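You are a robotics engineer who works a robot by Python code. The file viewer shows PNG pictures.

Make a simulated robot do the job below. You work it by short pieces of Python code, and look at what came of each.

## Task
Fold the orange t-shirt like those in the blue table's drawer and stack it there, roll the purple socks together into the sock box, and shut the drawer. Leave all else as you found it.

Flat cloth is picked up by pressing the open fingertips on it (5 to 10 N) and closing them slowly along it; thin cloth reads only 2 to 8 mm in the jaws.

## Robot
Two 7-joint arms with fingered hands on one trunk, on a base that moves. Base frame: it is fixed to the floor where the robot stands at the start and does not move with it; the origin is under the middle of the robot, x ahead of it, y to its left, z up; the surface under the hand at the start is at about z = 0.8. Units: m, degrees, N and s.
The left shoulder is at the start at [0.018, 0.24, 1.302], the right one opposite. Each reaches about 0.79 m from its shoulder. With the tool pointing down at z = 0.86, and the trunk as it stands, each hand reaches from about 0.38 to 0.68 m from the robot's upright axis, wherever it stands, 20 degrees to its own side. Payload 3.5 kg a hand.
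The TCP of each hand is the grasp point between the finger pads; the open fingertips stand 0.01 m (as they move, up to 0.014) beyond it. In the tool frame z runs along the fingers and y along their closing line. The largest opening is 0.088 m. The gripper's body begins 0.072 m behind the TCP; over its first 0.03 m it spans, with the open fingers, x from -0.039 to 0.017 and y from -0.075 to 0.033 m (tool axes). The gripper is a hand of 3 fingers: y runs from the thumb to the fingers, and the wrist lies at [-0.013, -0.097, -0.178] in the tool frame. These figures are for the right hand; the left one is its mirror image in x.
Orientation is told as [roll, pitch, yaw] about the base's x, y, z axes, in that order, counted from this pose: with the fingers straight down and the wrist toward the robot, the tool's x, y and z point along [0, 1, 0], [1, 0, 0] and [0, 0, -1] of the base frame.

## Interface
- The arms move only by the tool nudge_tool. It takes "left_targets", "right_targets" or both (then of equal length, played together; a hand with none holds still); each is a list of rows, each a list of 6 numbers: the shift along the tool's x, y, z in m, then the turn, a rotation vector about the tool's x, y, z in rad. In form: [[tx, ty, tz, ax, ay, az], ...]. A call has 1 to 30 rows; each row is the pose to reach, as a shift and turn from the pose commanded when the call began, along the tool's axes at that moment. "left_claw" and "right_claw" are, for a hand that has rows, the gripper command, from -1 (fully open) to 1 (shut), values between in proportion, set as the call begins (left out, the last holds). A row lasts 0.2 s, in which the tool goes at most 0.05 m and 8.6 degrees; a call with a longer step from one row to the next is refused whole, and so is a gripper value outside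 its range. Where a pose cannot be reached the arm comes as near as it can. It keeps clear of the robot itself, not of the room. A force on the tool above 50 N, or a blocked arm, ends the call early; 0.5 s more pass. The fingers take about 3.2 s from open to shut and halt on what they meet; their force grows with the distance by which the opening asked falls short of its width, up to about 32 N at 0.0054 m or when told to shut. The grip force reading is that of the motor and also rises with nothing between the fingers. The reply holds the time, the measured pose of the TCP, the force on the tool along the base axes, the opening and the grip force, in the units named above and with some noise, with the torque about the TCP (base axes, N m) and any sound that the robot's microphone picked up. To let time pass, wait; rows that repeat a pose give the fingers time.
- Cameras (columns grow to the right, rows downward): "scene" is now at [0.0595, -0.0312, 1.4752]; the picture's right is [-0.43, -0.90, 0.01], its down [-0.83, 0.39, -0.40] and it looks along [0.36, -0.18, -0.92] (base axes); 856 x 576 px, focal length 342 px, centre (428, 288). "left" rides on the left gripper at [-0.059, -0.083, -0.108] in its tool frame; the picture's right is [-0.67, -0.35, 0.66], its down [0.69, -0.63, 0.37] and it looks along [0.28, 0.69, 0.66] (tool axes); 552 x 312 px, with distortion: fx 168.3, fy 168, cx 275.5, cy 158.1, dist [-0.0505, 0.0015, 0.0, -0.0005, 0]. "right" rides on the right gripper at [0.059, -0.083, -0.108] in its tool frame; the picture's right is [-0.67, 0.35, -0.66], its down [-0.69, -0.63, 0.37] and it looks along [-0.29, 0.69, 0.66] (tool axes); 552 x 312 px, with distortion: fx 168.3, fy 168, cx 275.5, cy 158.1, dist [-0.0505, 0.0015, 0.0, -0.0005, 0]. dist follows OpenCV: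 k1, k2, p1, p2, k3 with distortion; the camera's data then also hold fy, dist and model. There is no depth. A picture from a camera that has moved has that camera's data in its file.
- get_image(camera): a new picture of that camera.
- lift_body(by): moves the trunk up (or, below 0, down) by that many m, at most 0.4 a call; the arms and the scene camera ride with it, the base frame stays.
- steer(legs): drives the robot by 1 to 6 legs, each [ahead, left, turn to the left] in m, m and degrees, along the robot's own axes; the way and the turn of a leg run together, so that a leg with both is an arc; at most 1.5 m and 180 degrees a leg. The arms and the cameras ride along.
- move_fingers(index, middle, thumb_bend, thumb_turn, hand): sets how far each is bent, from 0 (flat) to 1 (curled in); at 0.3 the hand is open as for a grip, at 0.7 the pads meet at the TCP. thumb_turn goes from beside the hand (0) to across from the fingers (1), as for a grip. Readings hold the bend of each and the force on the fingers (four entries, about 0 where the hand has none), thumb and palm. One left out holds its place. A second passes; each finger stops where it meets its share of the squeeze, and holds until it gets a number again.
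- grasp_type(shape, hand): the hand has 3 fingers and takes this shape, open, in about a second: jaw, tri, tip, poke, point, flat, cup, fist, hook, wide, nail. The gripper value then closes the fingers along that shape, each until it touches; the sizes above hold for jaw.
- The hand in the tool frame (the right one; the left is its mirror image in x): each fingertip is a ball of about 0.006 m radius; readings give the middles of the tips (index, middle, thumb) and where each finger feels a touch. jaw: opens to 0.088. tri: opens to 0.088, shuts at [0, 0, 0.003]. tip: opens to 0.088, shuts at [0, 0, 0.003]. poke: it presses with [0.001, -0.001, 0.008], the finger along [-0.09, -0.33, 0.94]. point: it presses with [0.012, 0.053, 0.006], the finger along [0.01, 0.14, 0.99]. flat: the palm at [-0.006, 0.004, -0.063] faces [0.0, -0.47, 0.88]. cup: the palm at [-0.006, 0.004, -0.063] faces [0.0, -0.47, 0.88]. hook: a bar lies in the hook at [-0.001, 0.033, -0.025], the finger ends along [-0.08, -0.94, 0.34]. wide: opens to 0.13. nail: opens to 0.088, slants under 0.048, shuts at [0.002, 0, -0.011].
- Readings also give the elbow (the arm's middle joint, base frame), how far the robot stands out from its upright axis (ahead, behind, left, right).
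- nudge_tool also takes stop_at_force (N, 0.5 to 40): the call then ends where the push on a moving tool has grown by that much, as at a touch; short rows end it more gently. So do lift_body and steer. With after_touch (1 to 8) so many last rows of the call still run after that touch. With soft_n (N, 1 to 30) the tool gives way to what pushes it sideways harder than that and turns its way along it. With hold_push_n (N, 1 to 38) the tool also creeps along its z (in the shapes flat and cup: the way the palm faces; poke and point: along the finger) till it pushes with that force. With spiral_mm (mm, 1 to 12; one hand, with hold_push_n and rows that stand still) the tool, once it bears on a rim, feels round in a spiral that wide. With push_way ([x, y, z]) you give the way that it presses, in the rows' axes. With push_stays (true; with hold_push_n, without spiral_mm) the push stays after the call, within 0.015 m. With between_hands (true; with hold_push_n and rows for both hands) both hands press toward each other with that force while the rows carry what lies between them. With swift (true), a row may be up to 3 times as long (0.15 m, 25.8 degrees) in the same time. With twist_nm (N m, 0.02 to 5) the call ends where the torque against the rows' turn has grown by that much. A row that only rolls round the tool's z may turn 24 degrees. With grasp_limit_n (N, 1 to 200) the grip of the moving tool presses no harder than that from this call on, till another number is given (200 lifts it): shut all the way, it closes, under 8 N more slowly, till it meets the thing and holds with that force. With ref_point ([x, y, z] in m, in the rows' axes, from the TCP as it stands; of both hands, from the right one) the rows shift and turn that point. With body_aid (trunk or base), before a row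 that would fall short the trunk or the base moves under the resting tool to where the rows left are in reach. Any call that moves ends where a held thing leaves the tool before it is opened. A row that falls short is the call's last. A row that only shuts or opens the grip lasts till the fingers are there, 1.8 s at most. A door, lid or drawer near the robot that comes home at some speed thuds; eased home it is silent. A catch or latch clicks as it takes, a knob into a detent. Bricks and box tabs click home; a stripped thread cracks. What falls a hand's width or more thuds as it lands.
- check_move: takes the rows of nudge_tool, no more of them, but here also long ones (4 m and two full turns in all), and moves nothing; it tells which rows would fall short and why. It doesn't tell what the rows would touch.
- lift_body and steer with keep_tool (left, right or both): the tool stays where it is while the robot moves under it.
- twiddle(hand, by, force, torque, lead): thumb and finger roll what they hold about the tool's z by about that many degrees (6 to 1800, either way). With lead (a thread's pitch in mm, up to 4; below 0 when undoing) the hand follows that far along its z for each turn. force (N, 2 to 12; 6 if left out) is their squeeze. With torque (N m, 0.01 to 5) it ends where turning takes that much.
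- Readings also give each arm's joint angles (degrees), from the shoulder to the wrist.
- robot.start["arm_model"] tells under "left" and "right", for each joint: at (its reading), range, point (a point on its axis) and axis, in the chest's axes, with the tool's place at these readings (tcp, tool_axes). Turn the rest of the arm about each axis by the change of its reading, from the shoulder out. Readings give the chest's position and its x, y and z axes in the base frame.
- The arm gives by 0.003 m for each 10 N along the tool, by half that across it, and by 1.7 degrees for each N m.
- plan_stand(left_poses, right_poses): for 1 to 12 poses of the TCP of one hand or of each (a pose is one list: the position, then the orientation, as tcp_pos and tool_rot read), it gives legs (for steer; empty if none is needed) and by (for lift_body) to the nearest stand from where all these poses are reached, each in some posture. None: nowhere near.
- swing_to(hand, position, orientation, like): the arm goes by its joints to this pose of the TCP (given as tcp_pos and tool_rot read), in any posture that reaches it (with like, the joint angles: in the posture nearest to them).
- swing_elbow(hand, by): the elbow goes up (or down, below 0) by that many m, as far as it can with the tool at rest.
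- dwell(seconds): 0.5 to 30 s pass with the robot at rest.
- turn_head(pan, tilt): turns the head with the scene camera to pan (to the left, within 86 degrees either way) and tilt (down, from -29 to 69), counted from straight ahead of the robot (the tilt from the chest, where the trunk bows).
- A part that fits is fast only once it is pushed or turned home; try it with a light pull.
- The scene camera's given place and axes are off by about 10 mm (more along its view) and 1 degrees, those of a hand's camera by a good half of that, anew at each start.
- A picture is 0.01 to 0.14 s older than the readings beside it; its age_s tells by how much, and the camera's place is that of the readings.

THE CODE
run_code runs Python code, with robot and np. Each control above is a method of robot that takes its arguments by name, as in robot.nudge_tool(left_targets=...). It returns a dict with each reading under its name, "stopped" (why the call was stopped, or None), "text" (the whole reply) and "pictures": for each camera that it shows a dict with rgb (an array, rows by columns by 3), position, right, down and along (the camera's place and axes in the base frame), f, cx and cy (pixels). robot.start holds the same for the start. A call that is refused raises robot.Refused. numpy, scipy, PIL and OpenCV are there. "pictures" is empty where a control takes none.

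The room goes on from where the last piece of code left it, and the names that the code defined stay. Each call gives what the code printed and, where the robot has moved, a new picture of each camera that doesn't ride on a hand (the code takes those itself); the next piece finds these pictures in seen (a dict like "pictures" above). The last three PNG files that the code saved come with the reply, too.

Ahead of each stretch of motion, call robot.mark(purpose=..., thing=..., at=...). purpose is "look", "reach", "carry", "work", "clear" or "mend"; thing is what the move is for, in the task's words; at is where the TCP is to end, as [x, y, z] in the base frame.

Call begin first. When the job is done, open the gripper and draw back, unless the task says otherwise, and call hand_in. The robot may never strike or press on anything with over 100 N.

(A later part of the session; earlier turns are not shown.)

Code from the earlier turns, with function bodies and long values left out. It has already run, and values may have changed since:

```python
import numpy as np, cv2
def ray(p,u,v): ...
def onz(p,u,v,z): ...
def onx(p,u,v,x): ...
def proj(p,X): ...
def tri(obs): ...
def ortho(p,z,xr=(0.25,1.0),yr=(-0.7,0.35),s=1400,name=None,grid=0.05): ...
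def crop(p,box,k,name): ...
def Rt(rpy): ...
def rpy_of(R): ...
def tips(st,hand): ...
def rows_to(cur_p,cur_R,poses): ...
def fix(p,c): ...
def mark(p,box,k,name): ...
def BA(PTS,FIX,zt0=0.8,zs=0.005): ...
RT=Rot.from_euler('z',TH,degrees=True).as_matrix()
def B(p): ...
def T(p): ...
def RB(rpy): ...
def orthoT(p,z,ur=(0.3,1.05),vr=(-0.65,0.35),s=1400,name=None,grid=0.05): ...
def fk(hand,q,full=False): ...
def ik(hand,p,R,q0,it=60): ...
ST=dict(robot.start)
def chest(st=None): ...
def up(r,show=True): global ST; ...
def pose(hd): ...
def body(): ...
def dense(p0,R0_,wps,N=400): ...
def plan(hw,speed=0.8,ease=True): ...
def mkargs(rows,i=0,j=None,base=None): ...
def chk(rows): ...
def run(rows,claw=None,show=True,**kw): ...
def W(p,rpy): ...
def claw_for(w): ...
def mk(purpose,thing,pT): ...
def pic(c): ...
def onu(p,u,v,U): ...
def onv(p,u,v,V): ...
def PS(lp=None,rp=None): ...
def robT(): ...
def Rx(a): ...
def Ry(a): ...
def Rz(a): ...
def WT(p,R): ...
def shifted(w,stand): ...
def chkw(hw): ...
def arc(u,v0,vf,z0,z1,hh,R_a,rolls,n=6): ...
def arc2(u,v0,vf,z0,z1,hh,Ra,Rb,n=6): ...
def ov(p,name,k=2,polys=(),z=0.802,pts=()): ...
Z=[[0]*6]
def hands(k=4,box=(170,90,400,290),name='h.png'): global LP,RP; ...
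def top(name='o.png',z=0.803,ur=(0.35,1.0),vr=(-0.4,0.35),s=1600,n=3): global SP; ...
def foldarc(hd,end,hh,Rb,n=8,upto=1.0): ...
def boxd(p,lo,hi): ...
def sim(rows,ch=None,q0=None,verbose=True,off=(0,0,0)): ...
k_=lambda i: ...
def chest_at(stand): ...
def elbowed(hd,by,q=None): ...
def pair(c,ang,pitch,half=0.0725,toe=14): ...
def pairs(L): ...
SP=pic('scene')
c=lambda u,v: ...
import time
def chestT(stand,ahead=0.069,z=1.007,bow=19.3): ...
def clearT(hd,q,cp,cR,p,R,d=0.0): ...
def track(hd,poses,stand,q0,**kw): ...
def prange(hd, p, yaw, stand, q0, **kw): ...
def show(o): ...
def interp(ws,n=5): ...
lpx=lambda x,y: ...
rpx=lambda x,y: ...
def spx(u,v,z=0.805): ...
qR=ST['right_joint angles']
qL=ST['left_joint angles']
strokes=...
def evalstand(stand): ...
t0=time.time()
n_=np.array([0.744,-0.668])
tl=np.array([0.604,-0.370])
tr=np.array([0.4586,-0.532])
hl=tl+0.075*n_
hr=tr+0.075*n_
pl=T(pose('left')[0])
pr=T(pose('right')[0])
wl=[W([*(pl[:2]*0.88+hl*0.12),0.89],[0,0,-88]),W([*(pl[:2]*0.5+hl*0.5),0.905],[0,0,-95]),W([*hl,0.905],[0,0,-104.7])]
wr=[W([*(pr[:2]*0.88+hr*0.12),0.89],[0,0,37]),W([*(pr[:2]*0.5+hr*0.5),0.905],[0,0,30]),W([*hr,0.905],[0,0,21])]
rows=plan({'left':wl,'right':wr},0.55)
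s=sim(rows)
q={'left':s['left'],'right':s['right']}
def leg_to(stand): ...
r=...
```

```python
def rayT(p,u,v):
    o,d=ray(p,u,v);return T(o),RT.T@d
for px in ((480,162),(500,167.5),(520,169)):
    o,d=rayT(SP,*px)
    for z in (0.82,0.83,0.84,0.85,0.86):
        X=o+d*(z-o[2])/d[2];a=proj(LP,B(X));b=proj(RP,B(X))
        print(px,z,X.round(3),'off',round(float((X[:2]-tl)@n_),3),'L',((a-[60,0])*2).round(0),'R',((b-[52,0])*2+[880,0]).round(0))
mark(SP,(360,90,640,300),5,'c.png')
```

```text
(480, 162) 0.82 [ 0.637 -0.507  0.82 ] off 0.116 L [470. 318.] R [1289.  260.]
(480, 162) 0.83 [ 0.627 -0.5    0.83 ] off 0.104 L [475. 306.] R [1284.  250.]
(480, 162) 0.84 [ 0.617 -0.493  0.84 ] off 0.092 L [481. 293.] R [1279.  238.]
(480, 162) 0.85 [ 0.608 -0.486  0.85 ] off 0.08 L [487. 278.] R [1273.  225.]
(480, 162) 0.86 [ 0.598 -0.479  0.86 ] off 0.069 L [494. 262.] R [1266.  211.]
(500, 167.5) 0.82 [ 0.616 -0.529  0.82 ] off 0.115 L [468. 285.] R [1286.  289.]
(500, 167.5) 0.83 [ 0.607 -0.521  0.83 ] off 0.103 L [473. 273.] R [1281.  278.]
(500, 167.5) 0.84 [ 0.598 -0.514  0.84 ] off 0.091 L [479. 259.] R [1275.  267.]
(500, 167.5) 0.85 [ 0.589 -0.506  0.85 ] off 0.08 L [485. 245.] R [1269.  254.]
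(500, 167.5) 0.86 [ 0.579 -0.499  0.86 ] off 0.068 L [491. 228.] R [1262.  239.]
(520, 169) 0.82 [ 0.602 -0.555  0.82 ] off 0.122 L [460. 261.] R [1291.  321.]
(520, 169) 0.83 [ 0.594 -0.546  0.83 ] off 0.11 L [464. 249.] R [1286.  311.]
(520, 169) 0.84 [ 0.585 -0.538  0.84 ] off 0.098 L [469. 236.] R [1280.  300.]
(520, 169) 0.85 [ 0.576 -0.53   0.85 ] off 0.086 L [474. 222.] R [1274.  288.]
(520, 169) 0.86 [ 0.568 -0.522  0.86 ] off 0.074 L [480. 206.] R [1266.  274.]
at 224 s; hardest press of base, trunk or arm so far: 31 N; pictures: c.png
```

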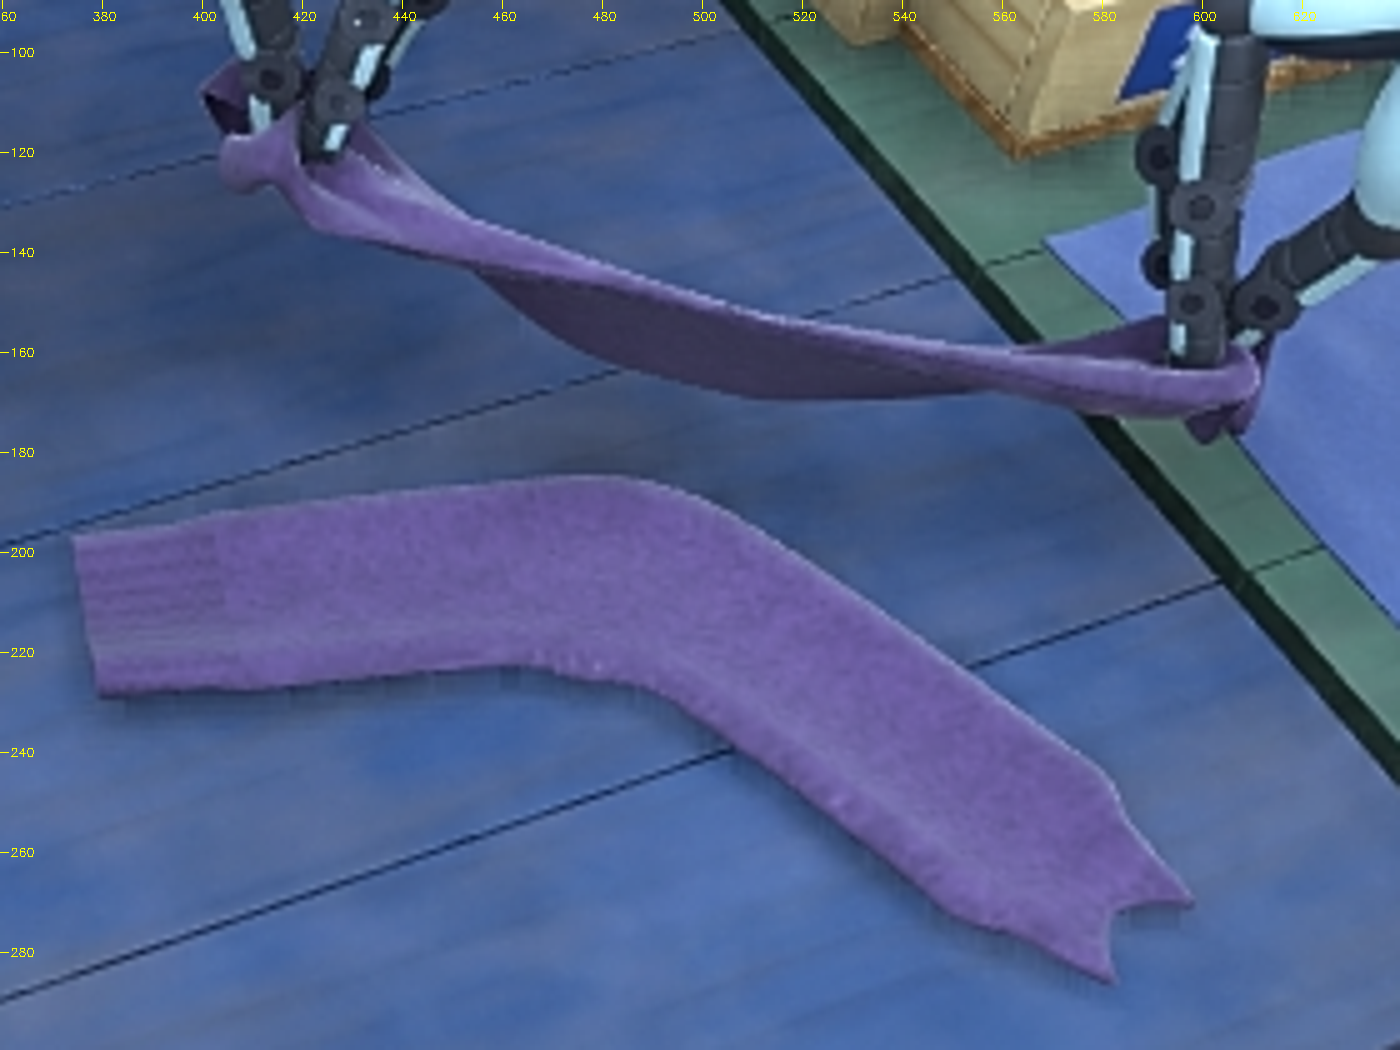

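```python
arc=[(0.058,0.898),(0.050,0.884),(0.034,0.873),(0.017,0.856),(0.005,0.838),(0.0,0.824)]
wl=[W([*(tl+o*n_),z],[0,0,-104.7]) for o,z in arc];wr=[W([*(tr+o*n_),z],[0,0,21]) for o,z in arc]
rows=plan({'left':wl,'right':wr},0.25)
if chk(rows) and sim(rows)['ok']:
    mk('carry','purple socks',[*tl,0.824])
    r=run(rows)
    hands(2,(60,0,500,312))
    top('o2.png',z=0.812,ur=(0.35,0.72),vr=(-0.65,-0.25),s=2400)
    mark(SP,(340,130,640,320),5,'c.png')
```

```text
check 11 rows: every row is in reach
left worst [0.    0.054 8.   ] clear (np.float64(0.107), 10, 'cam') q [ 95.  41. -62.  84. 120. -74.  -7.] elbow [ 0.56 -0.    0.97]
right worst [0.    0.036 0.   ] clear (np.float64(0.108), 10, 'cam') q [ 52.  84. -27. 131.  96. -71.  42.] elbow [ 0.14 -0.74  0.98]
t 230.4 stopped: None
  left T [ 0.6041 -0.3687  0.8233] [  -0.2    0.1 -104.6] F [0.4, -1.1, 1.9] w 0.0 gf 32.3 q [94.2, 41.6, -60.9, 84.8, 119.6, -74.9, -6.8] elb [ 0.56 -0.    0.97]
  right T [ 0.459  -0.5304  0.8236] [ 0.   0.2 21. ] F [0.1, 0.7, 2.6] w 0.0 gf 32.3 q [54.0, 83.3, -28.6, 130.7, 95.5, -71.8, 43.2] elb [ 0.14 -0.74  0.98]
  * left joints allow a turn about the tool's z of: [80.0, -150.0]
  * right joints allow a turn about the tool's z of: [80.0, -100.0]
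  * hardest press of base, trunk or arm so far: 31 N
  * stops so far: 1
at 231 s; hardest press of base, trunk or arm so far: 31 N; pictures: scene, h.png, o2.png, c.png
```

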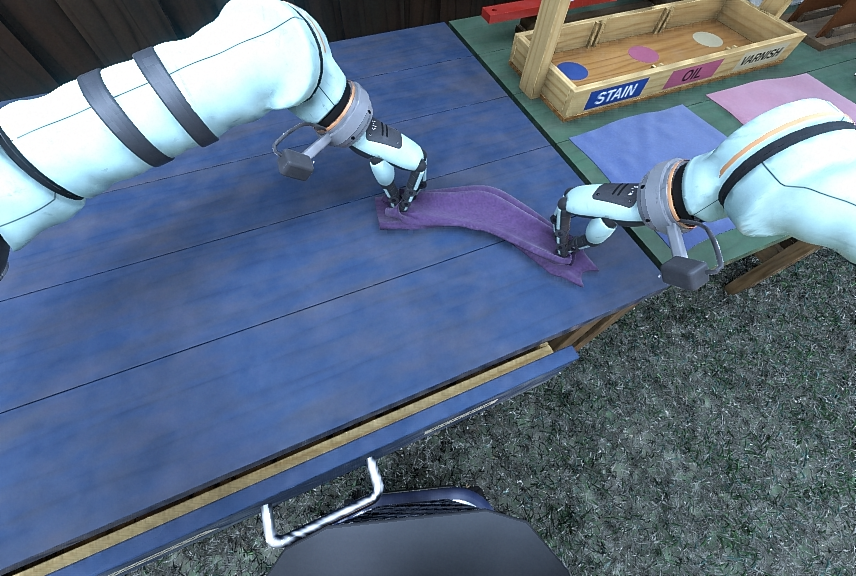

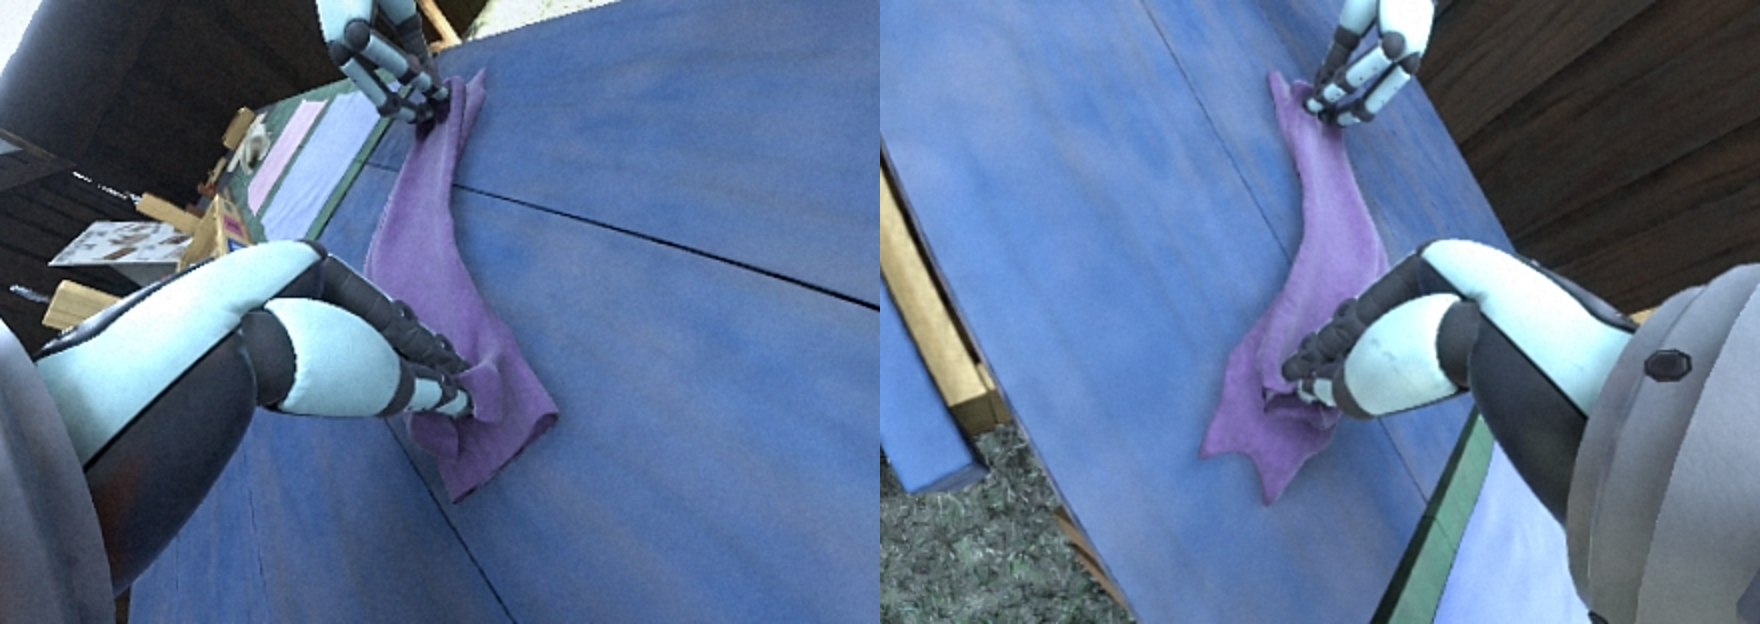

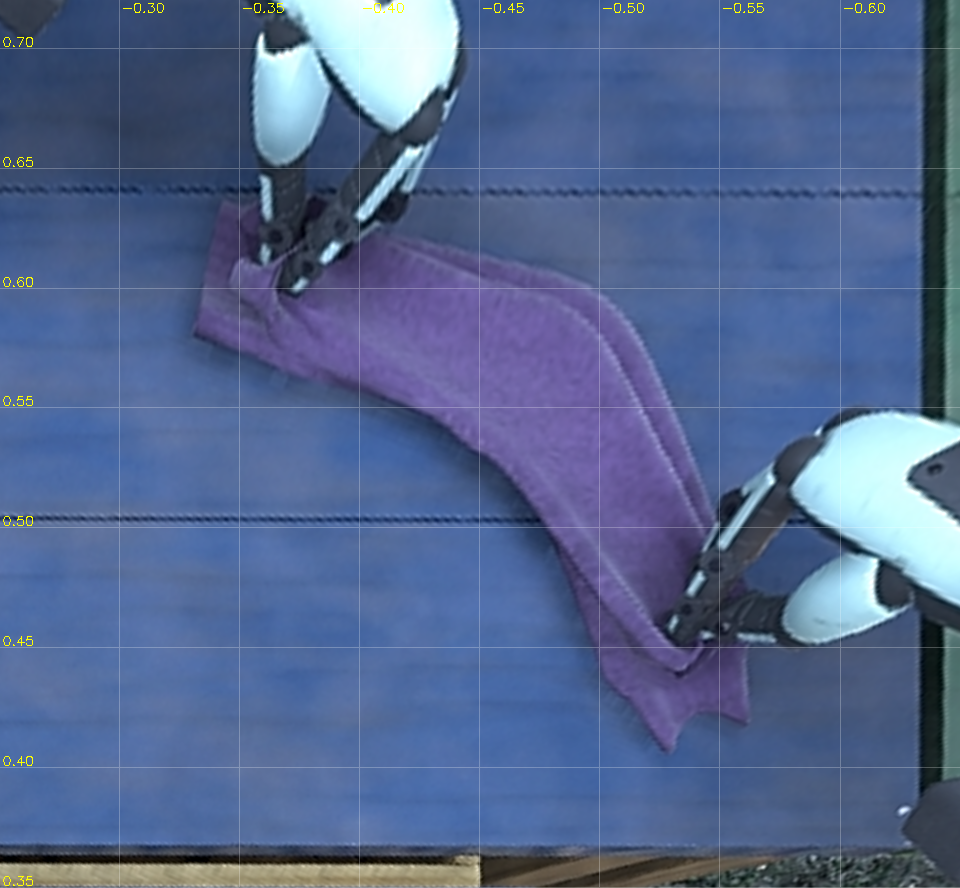

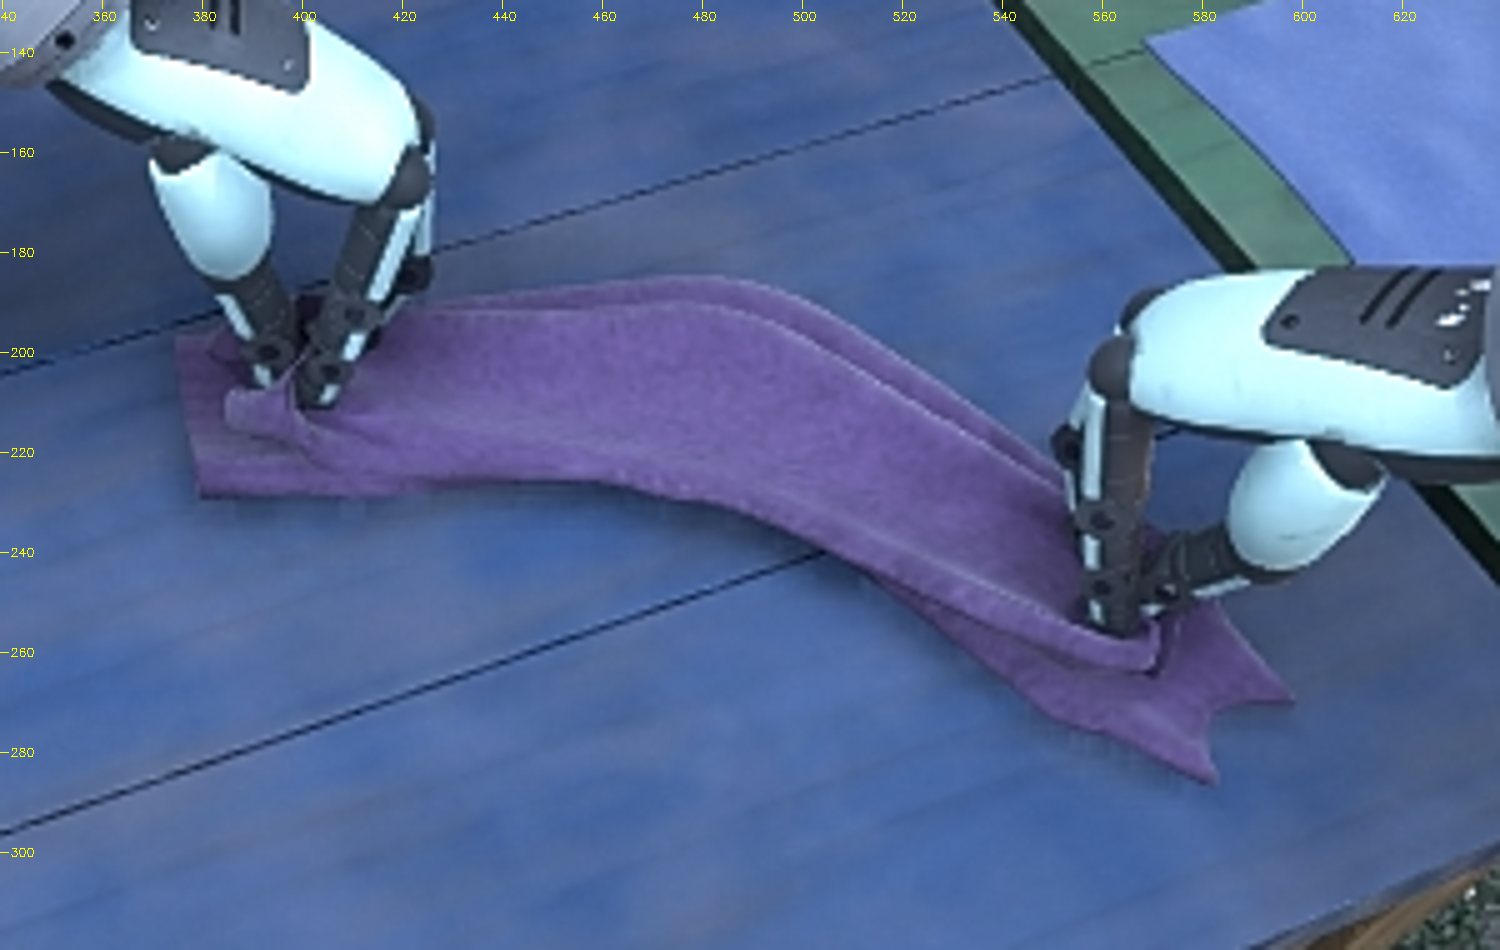

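```python
mk('clear','purple socks',[*tl,0.87])
sh=[[0,-0.011*min(1,(i+1)/6),0,0,0,0] for i in range(7)]
r=up(robot.nudge_tool(left_targets=sh,right_targets=sh,left_claw=claw_for(0.034),right_claw=claw_for(0.034)))
mark(pic('scene'),(340,130,640,320),5,'c.png')
hands(4,(170,90,400,290),'h.png')
```

```text
t 232.9 stopped: None
  left T [ 0.6067 -0.3579  0.8239] [  -0.2    0.1 -104.6] F [0.3, -0.5, 0.4] w 0.0342 gf 0.2 q [93.5, 43.4, -60.4, 86.1, 120.2, -75.3, -7.2] elb [0.56 0.01 0.97]
  right T [ 0.4484 -0.5344  0.8244] [ 0.   0.2 21. ] F [0.7, 1.2, 1.6] w 0.0355 gf 0.0 q [51.3, 86.2, -26.8, 132.2, 96.0, -69.4, 42.1] elb [ 0.12 -0.74  0.99]
  * left joints allow a turn about the tool's z of: [70.0, -150.0]
  * right joints allow a turn about the tool's z of: [80.0, -100.0]
  * hardest press of base, trunk or arm so far: 31 N
  * stops so far: 1
at 233 s; hardest press of base, trunk or arm so far: 31 N; pictures: scene, c.png, h.png
```

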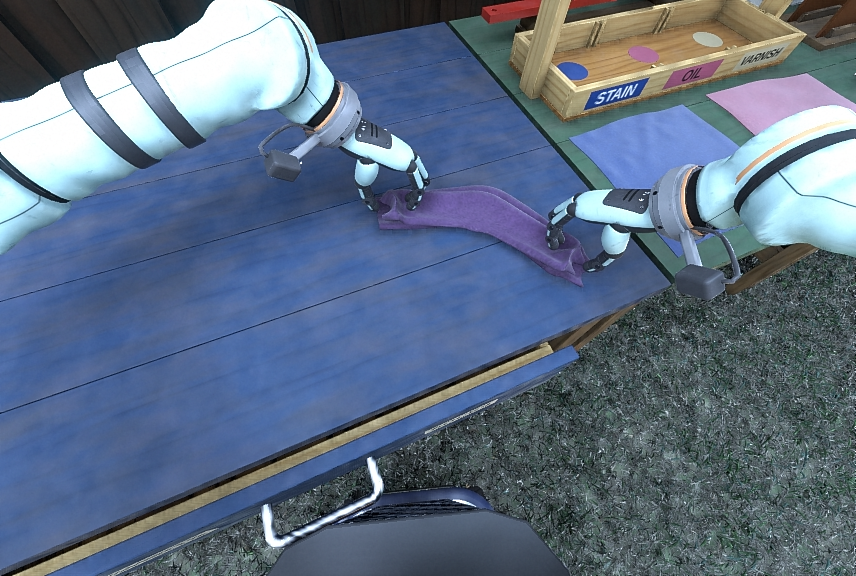

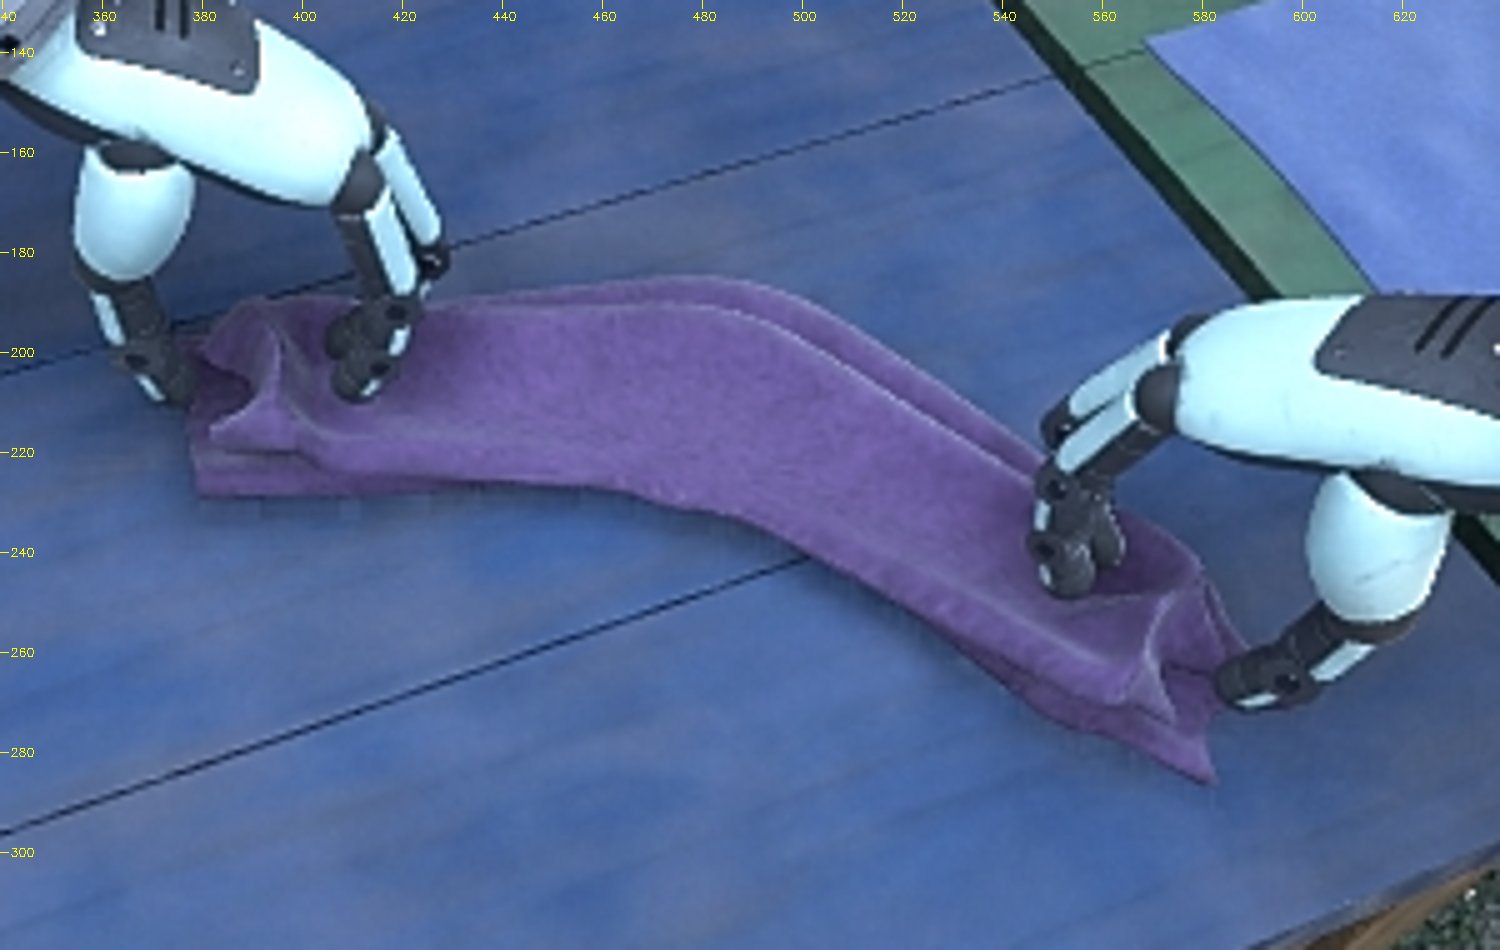

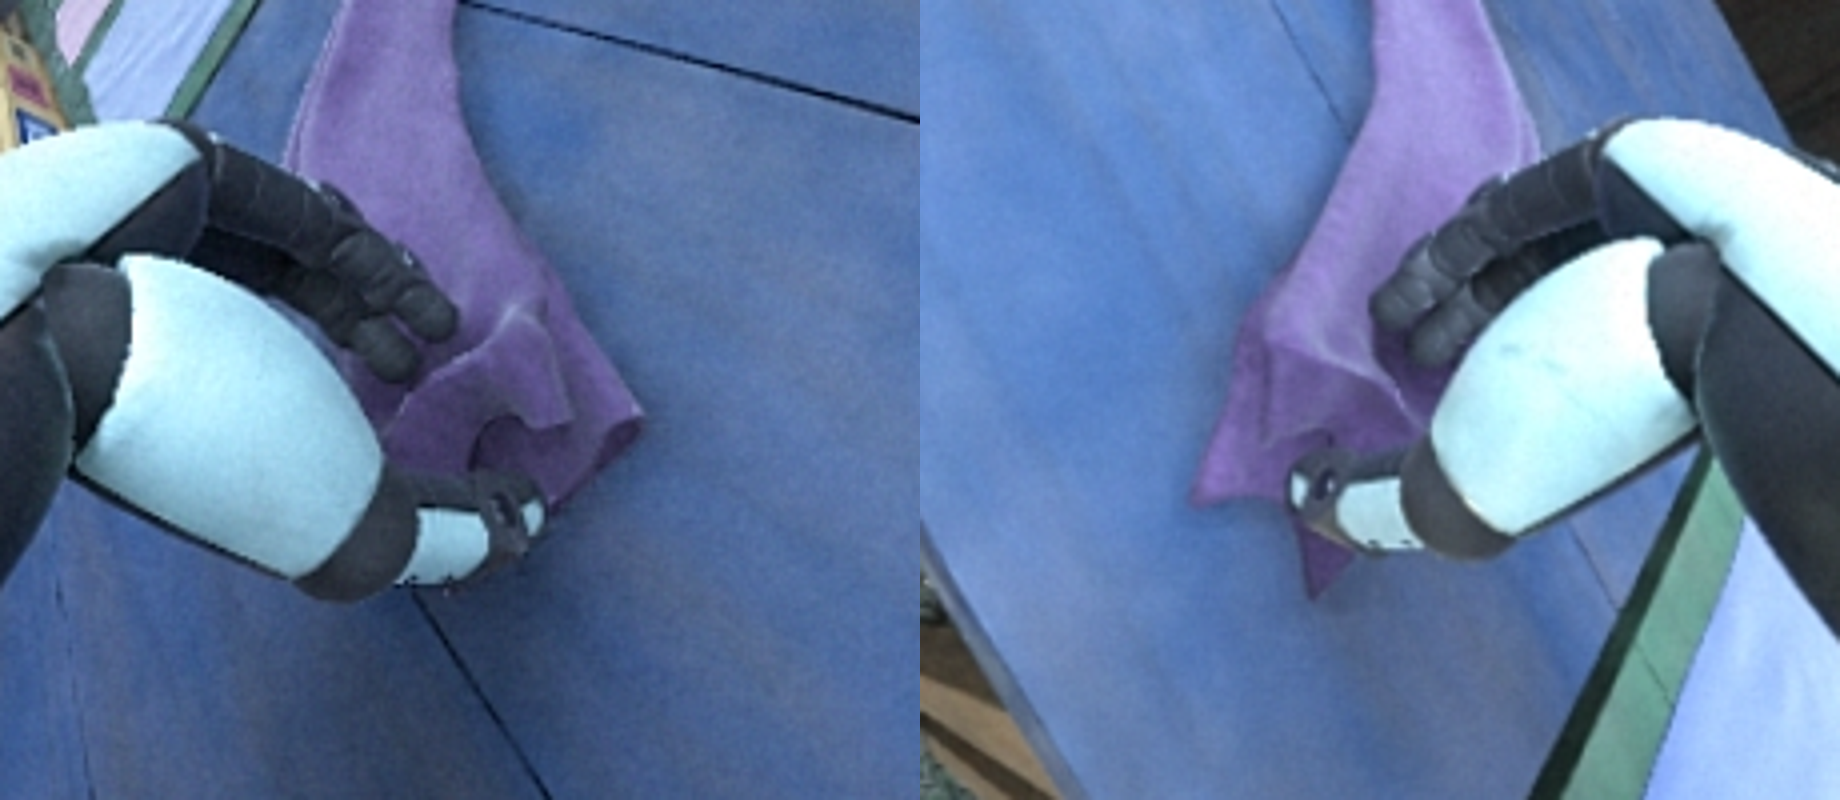

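```python
dl=np.array([np.cos(np.radians(-104.7)),np.sin(np.radians(-104.7))]);df=np.array([np.cos(np.radians(21)),np.sin(np.radians(21))])
pl=T(pose('left')[0])[:2];pr=T(pose('right')[0])[:2]
g1=pr-0.007*df
nb=7
rows={'left':[W([*(pl-0.055*(i+1)/nb*dl),0.8245],[0,0,-104.7]) for i in range(nb)],
      'right':[W([*(pr+(g1-pr)*(i+1)/nb),0.8244-0.004*max(0,(i-2)/4)],[0,-8*(i+1)/nb,21]) for i in range(nb)]}
e=pl-0.055*dl
path=[([*(e-0.012*dl),0.834],-104),([*(e-0.04*dl),0.858],-102),([0.615,-0.225,0.885],-100),([0.60,-0.185,0.903],-98),([0.585,-0.143,0.913],-97),([0.572,-0.10,0.918],-96),([0.565,-0.075,0.92],-95),([0.562,-0.065,0.92],-95)]
rows['left']+=[W(p,[0,0,y]) for p,y in path];rows['right']+=[rows['right'][-1]]*len(path)
if chk(rows) and sim(rows)['ok']:
    mk('reach','purple socks',[*g1,0.815])
    r=run(rows)
    r=up(robot.nudge_tool(right_targets=Z*7,hold_push_n=7))
    print('tips',[T(x).round(4) for x in tips(ST,'right')])
    mark(pic('scene'),(340,130,640,320),5,'c.png')
    mark(pic('right'),(140,60,380,270),5,'r.png')
```

```text
check 15 rows: every row is in reach
left worst [0.    0.022 7.   ] clear (np.float64(0.106), 0, 'elbow') q [ 74. 106. -43. 121. 153. -73. -23.] elbow [0.41 0.26 1.08]
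right worst [0.    0.006 6.   ] clear (np.float64(0.099), 14, 'cam') q [ 36.  91. -18. 135.  86. -52.  37.] elbow [ 0.09 -0.74  1.  ]
Traceback (most recent call last):
  File "code101", line 12, in <module>
    r=run(rows)
  File "code7", line 100, in run
    r=up(robot.nudge_tool(**A,**kw),show and i+m>=n)
         ~~~~~~~~~~~~~~~~^^^^^^^^^^
Refused: row 10 steps farther than a row can; nothing moved
at 233 s; hardest press of base, trunk or arm so far: 31 N; pictures: scene
```

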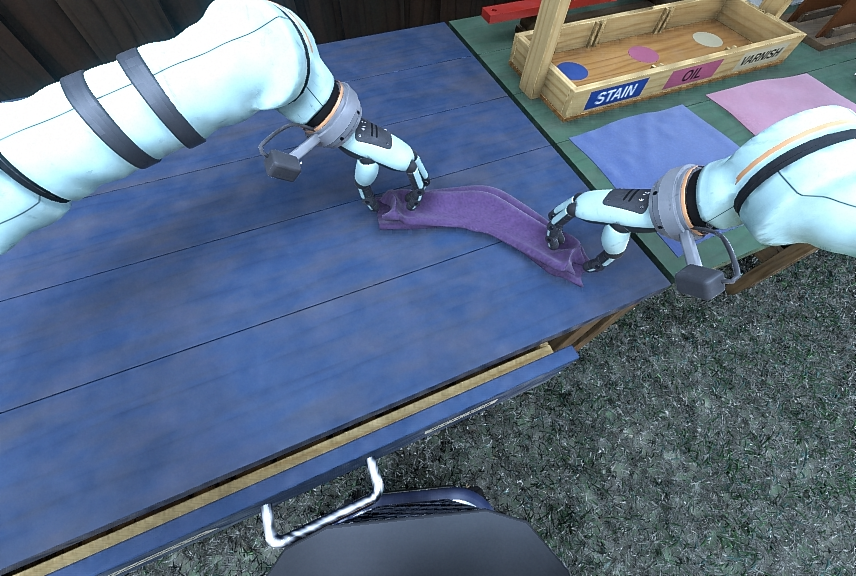

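```python
path=[([*(e-0.012*dl),0.834],-104),([*(e-0.038*dl),0.856],-102),([0.620,-0.230,0.878],-100),([0.604,-0.19,0.897],-98),([0.588,-0.148,0.910],-97),([0.574,-0.106,0.917],-96),([0.565,-0.078,0.92],-95),([0.562,-0.065,0.92],-95)]
rows['left']=rows['left'][:nb]+[W(p,[0,0,y]) for p,y in path]
print([round(float(np.linalg.norm(a[0]-b[0])),3) for a,b in zip(rows['left'][1:],rows['left'][:-1])])
if chk(rows) and sim(rows)['ok']:
    mk('reach','purple socks',[*g1,0.815])
    r=run(rows)
    r=up(robot.nudge_tool(right_targets=Z*7,hold_push_n=7))
    print('tips',[T(x).round(4) for x in tips(ST,'right')])
    mark(pic('scene'),(340,130,640,320),5,'c.png')
    mark(pic('right'),(140,60,380,270),5,'r.png')
```

```text
[0.008, 0.008, 0.008, 0.008, 0.008, 0.008, 0.015, 0.034, 0.045, 0.047, 0.047, 0.045, 0.03, 0.013]
check 15 rows: every row is in reach
left worst [0.    0.022 7.   ] clear (np.float64(0.106), 0, 'elbow') q [ 74. 106. -43. 121. 153. -73. -23.] elbow [0.41 0.26 1.08]
right worst [0.    0.006 6.   ] clear (np.float64(0.099), 14, 'cam') q [ 36.  91. -18. 135.  86. -52.  37.] elbow [ 0.09 -0.74  1.  ]
t 236.9 stopped: None
  left T [ 0.5626 -0.0641  0.9189] [  0.2  -0.1 -95.2] F [0.1, -1.8, 0.1] w 0.0342 gf 0.0 q [74.2, 106.3, -43.4, 121.0, 153.7, -72.9, -23.9] elb [0.4  0.26 1.09]
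  right T [ 0.442  -0.5366  0.8199] [-0.1 -7.9 21.1] F [2.3, 0.3, 2.7] w 0.0355 gf 0.0 q [36.9, 91.0, -18.3, 135.4, 86.2, -53.0, 37.8] elb [ 0.09 -0.74  1.  ]
  * left joints allow a turn about the tool's z of: [20.0, -120.0]
  * right joints allow a turn about the tool's z of: [40.0, -120.0]
  * hardest press of base, trunk or arm so far: 31 N
  * stops so far: 1
t 238.8 stopped: None
  left T [ 0.5626 -0.0641  0.9189] [  0.2  -0.1 -95.2] F [0.1, -1.7, 0.2] w 0.0342 gf 0.1 q [74.2, 106.3, -43.4, 121.0, 153.6, -72.9, -23.9] elb [0.4  0.26 1.09]
  right T [ 0.4425 -0.537   0.8141] [-0.1 -7.9 21.1] F [0.7, 0.5, 3.5] w 0.0355 gf 0.0 q [36.6, 90.2, -18.9, 135.2, 85.0, -53.0, 37.7] elb [ 0.09 -0.74  0.99]
  * right joints allow a turn about the tool's z of: [40.0, -270.0]
  * hardest press of base, trunk or arm so far: 31 N
  * stops so far: 1
tips [array([ 0.4629, -0.5234,  0.8142]), array([ 0.4676, -0.5373,  0.8139]), array([ 0.4209, -0.5448,  0.8087])]
at 239 s; hardest press of base, trunk or arm so far: 31 N; pictures: scene, c.png, r.png
```

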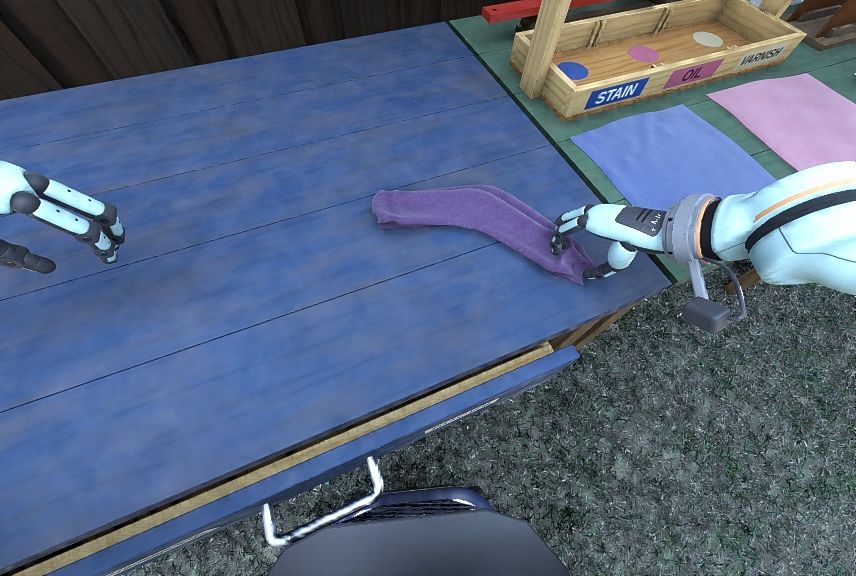

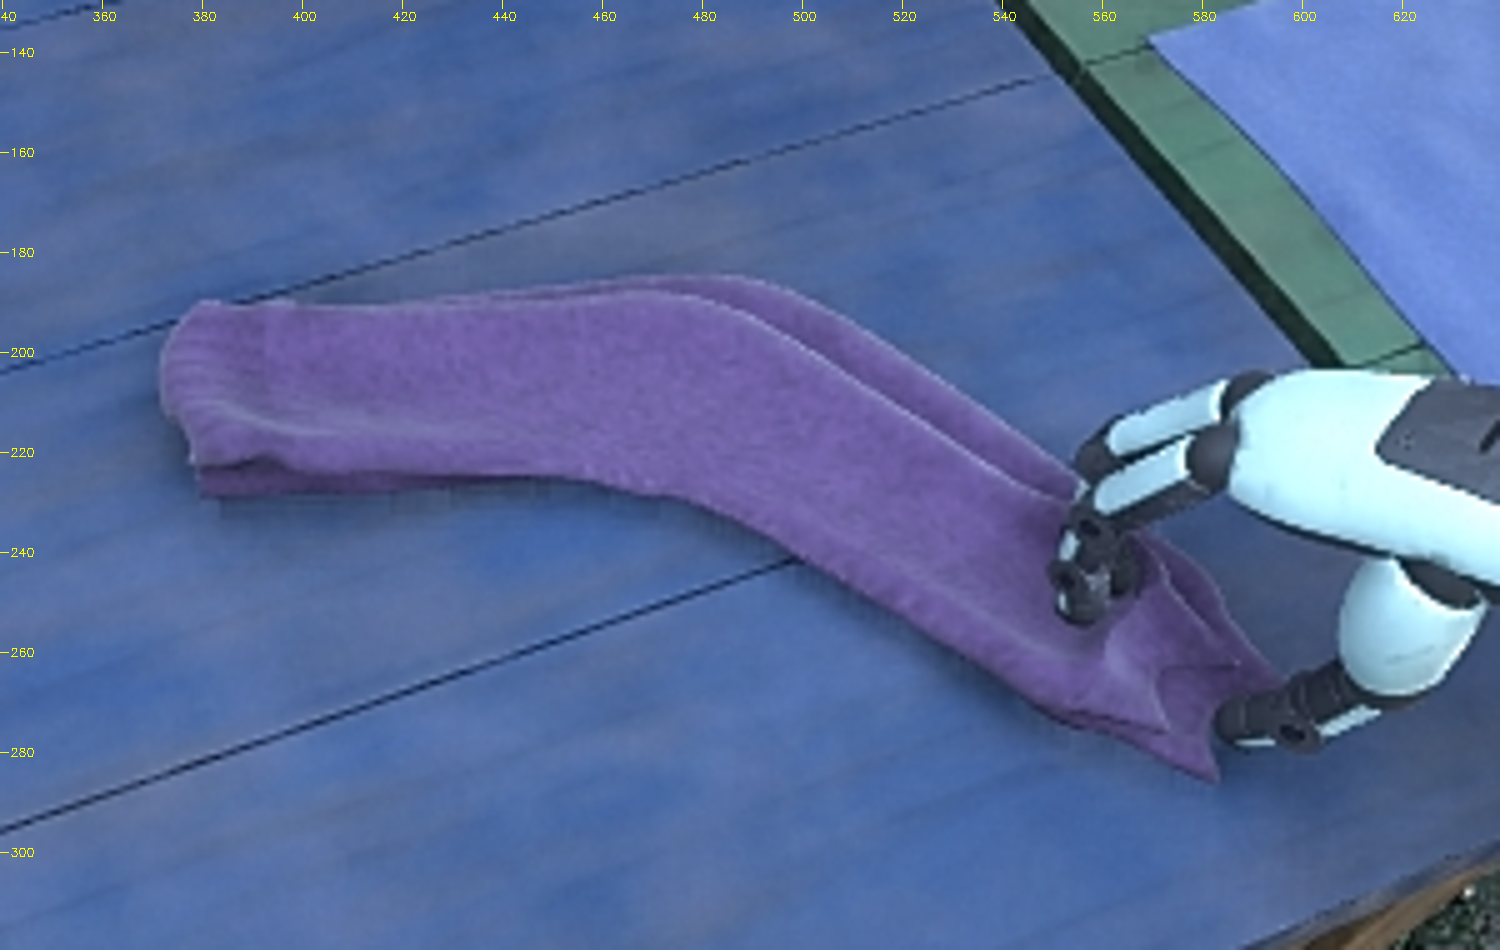

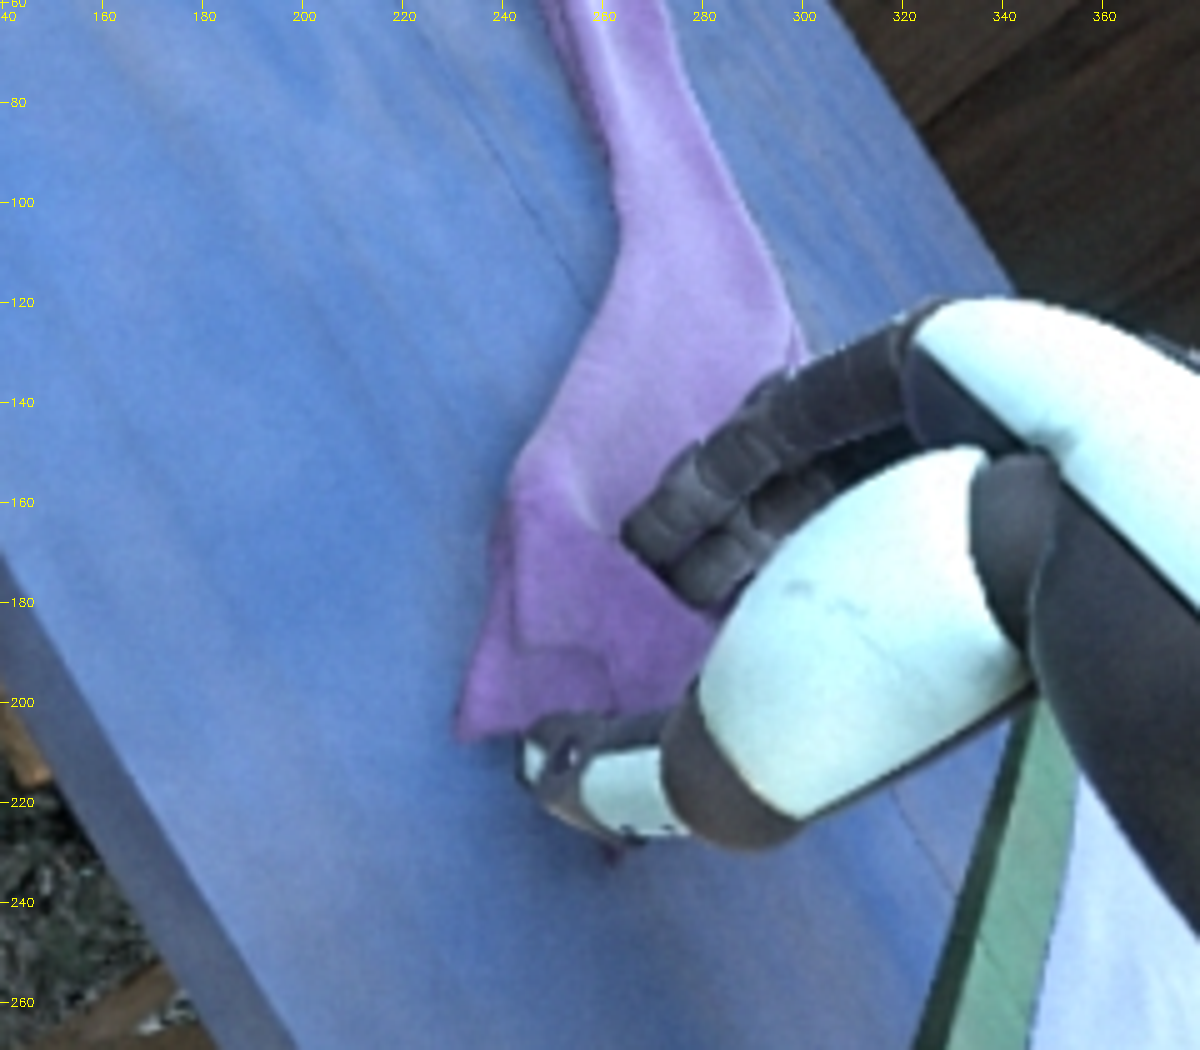

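```python
mk('work','purple socks',[*(g1+0.012*df),0.813])
sh=[[0,0.012*min(1,(i+1)/7),0.002*min(1,(i+1)/2)+0.0017*min(1,(i+1)/7),0,0,0] for i in range(10)]
r=up(robot.nudge_tool(right_targets=sh,right_claw=1,hold_push_n=7))
print('tips',[T(x).round(4) for x in tips(ST,'right')])
def look(box=(440,150,660,320),rb=(150,70,370,240)):
    global SP,RP
    ims=[pic('scene') for _ in range(3)];SP=dict(ims[0]);SP['rgb']=np.mean([i['rgb'] for i in ims],0).astype(np.uint8)
    ims=[pic('right') for _ in range(2)];RP=dict(ims[0]);RP['rgb']=np.mean([i['rgb'] for i in ims],0).astype(np.uint8)
    mark(SP,box,6,'c.png');mark(RP,rb,5,'r.png')
look()
```

```text
t 241.2 stopped: None
  left T [ 0.5622 -0.0644  0.9183] [  0.2  -0.2 -95.2] F [0.7, -1.6, 0.0] w 0.0342 gf 0.0 q [74.2, 106.1, -43.4, 121.1, 153.4, -72.8, -23.7] elb [0.4  0.26 1.09]
  right T [ 0.4542 -0.532   0.8126] [-0.2 -8.  21.2] F [-0.1, 0.7, 6.1] w 0.0 gf 31.7 q [40.7, 86.4, -21.8, 133.8, 84.4, -56.6, 38.8] elb [ 0.1  -0.74  0.98]
  * right joints allow a turn about the tool's z of: [70.0, -270.0]
  * hardest press of base, trunk or arm so far: 31 N
  * stops so far: 1
tips [array([ 0.4534, -0.5257,  0.8106]), array([ 0.4567, -0.541 ,  0.8106]), array([ 0.4477, -0.5348,  0.8087])]
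at 241 s; hardest press of base, trunk or arm so far: 31 N; pictures: scene, c.png, r.png
```

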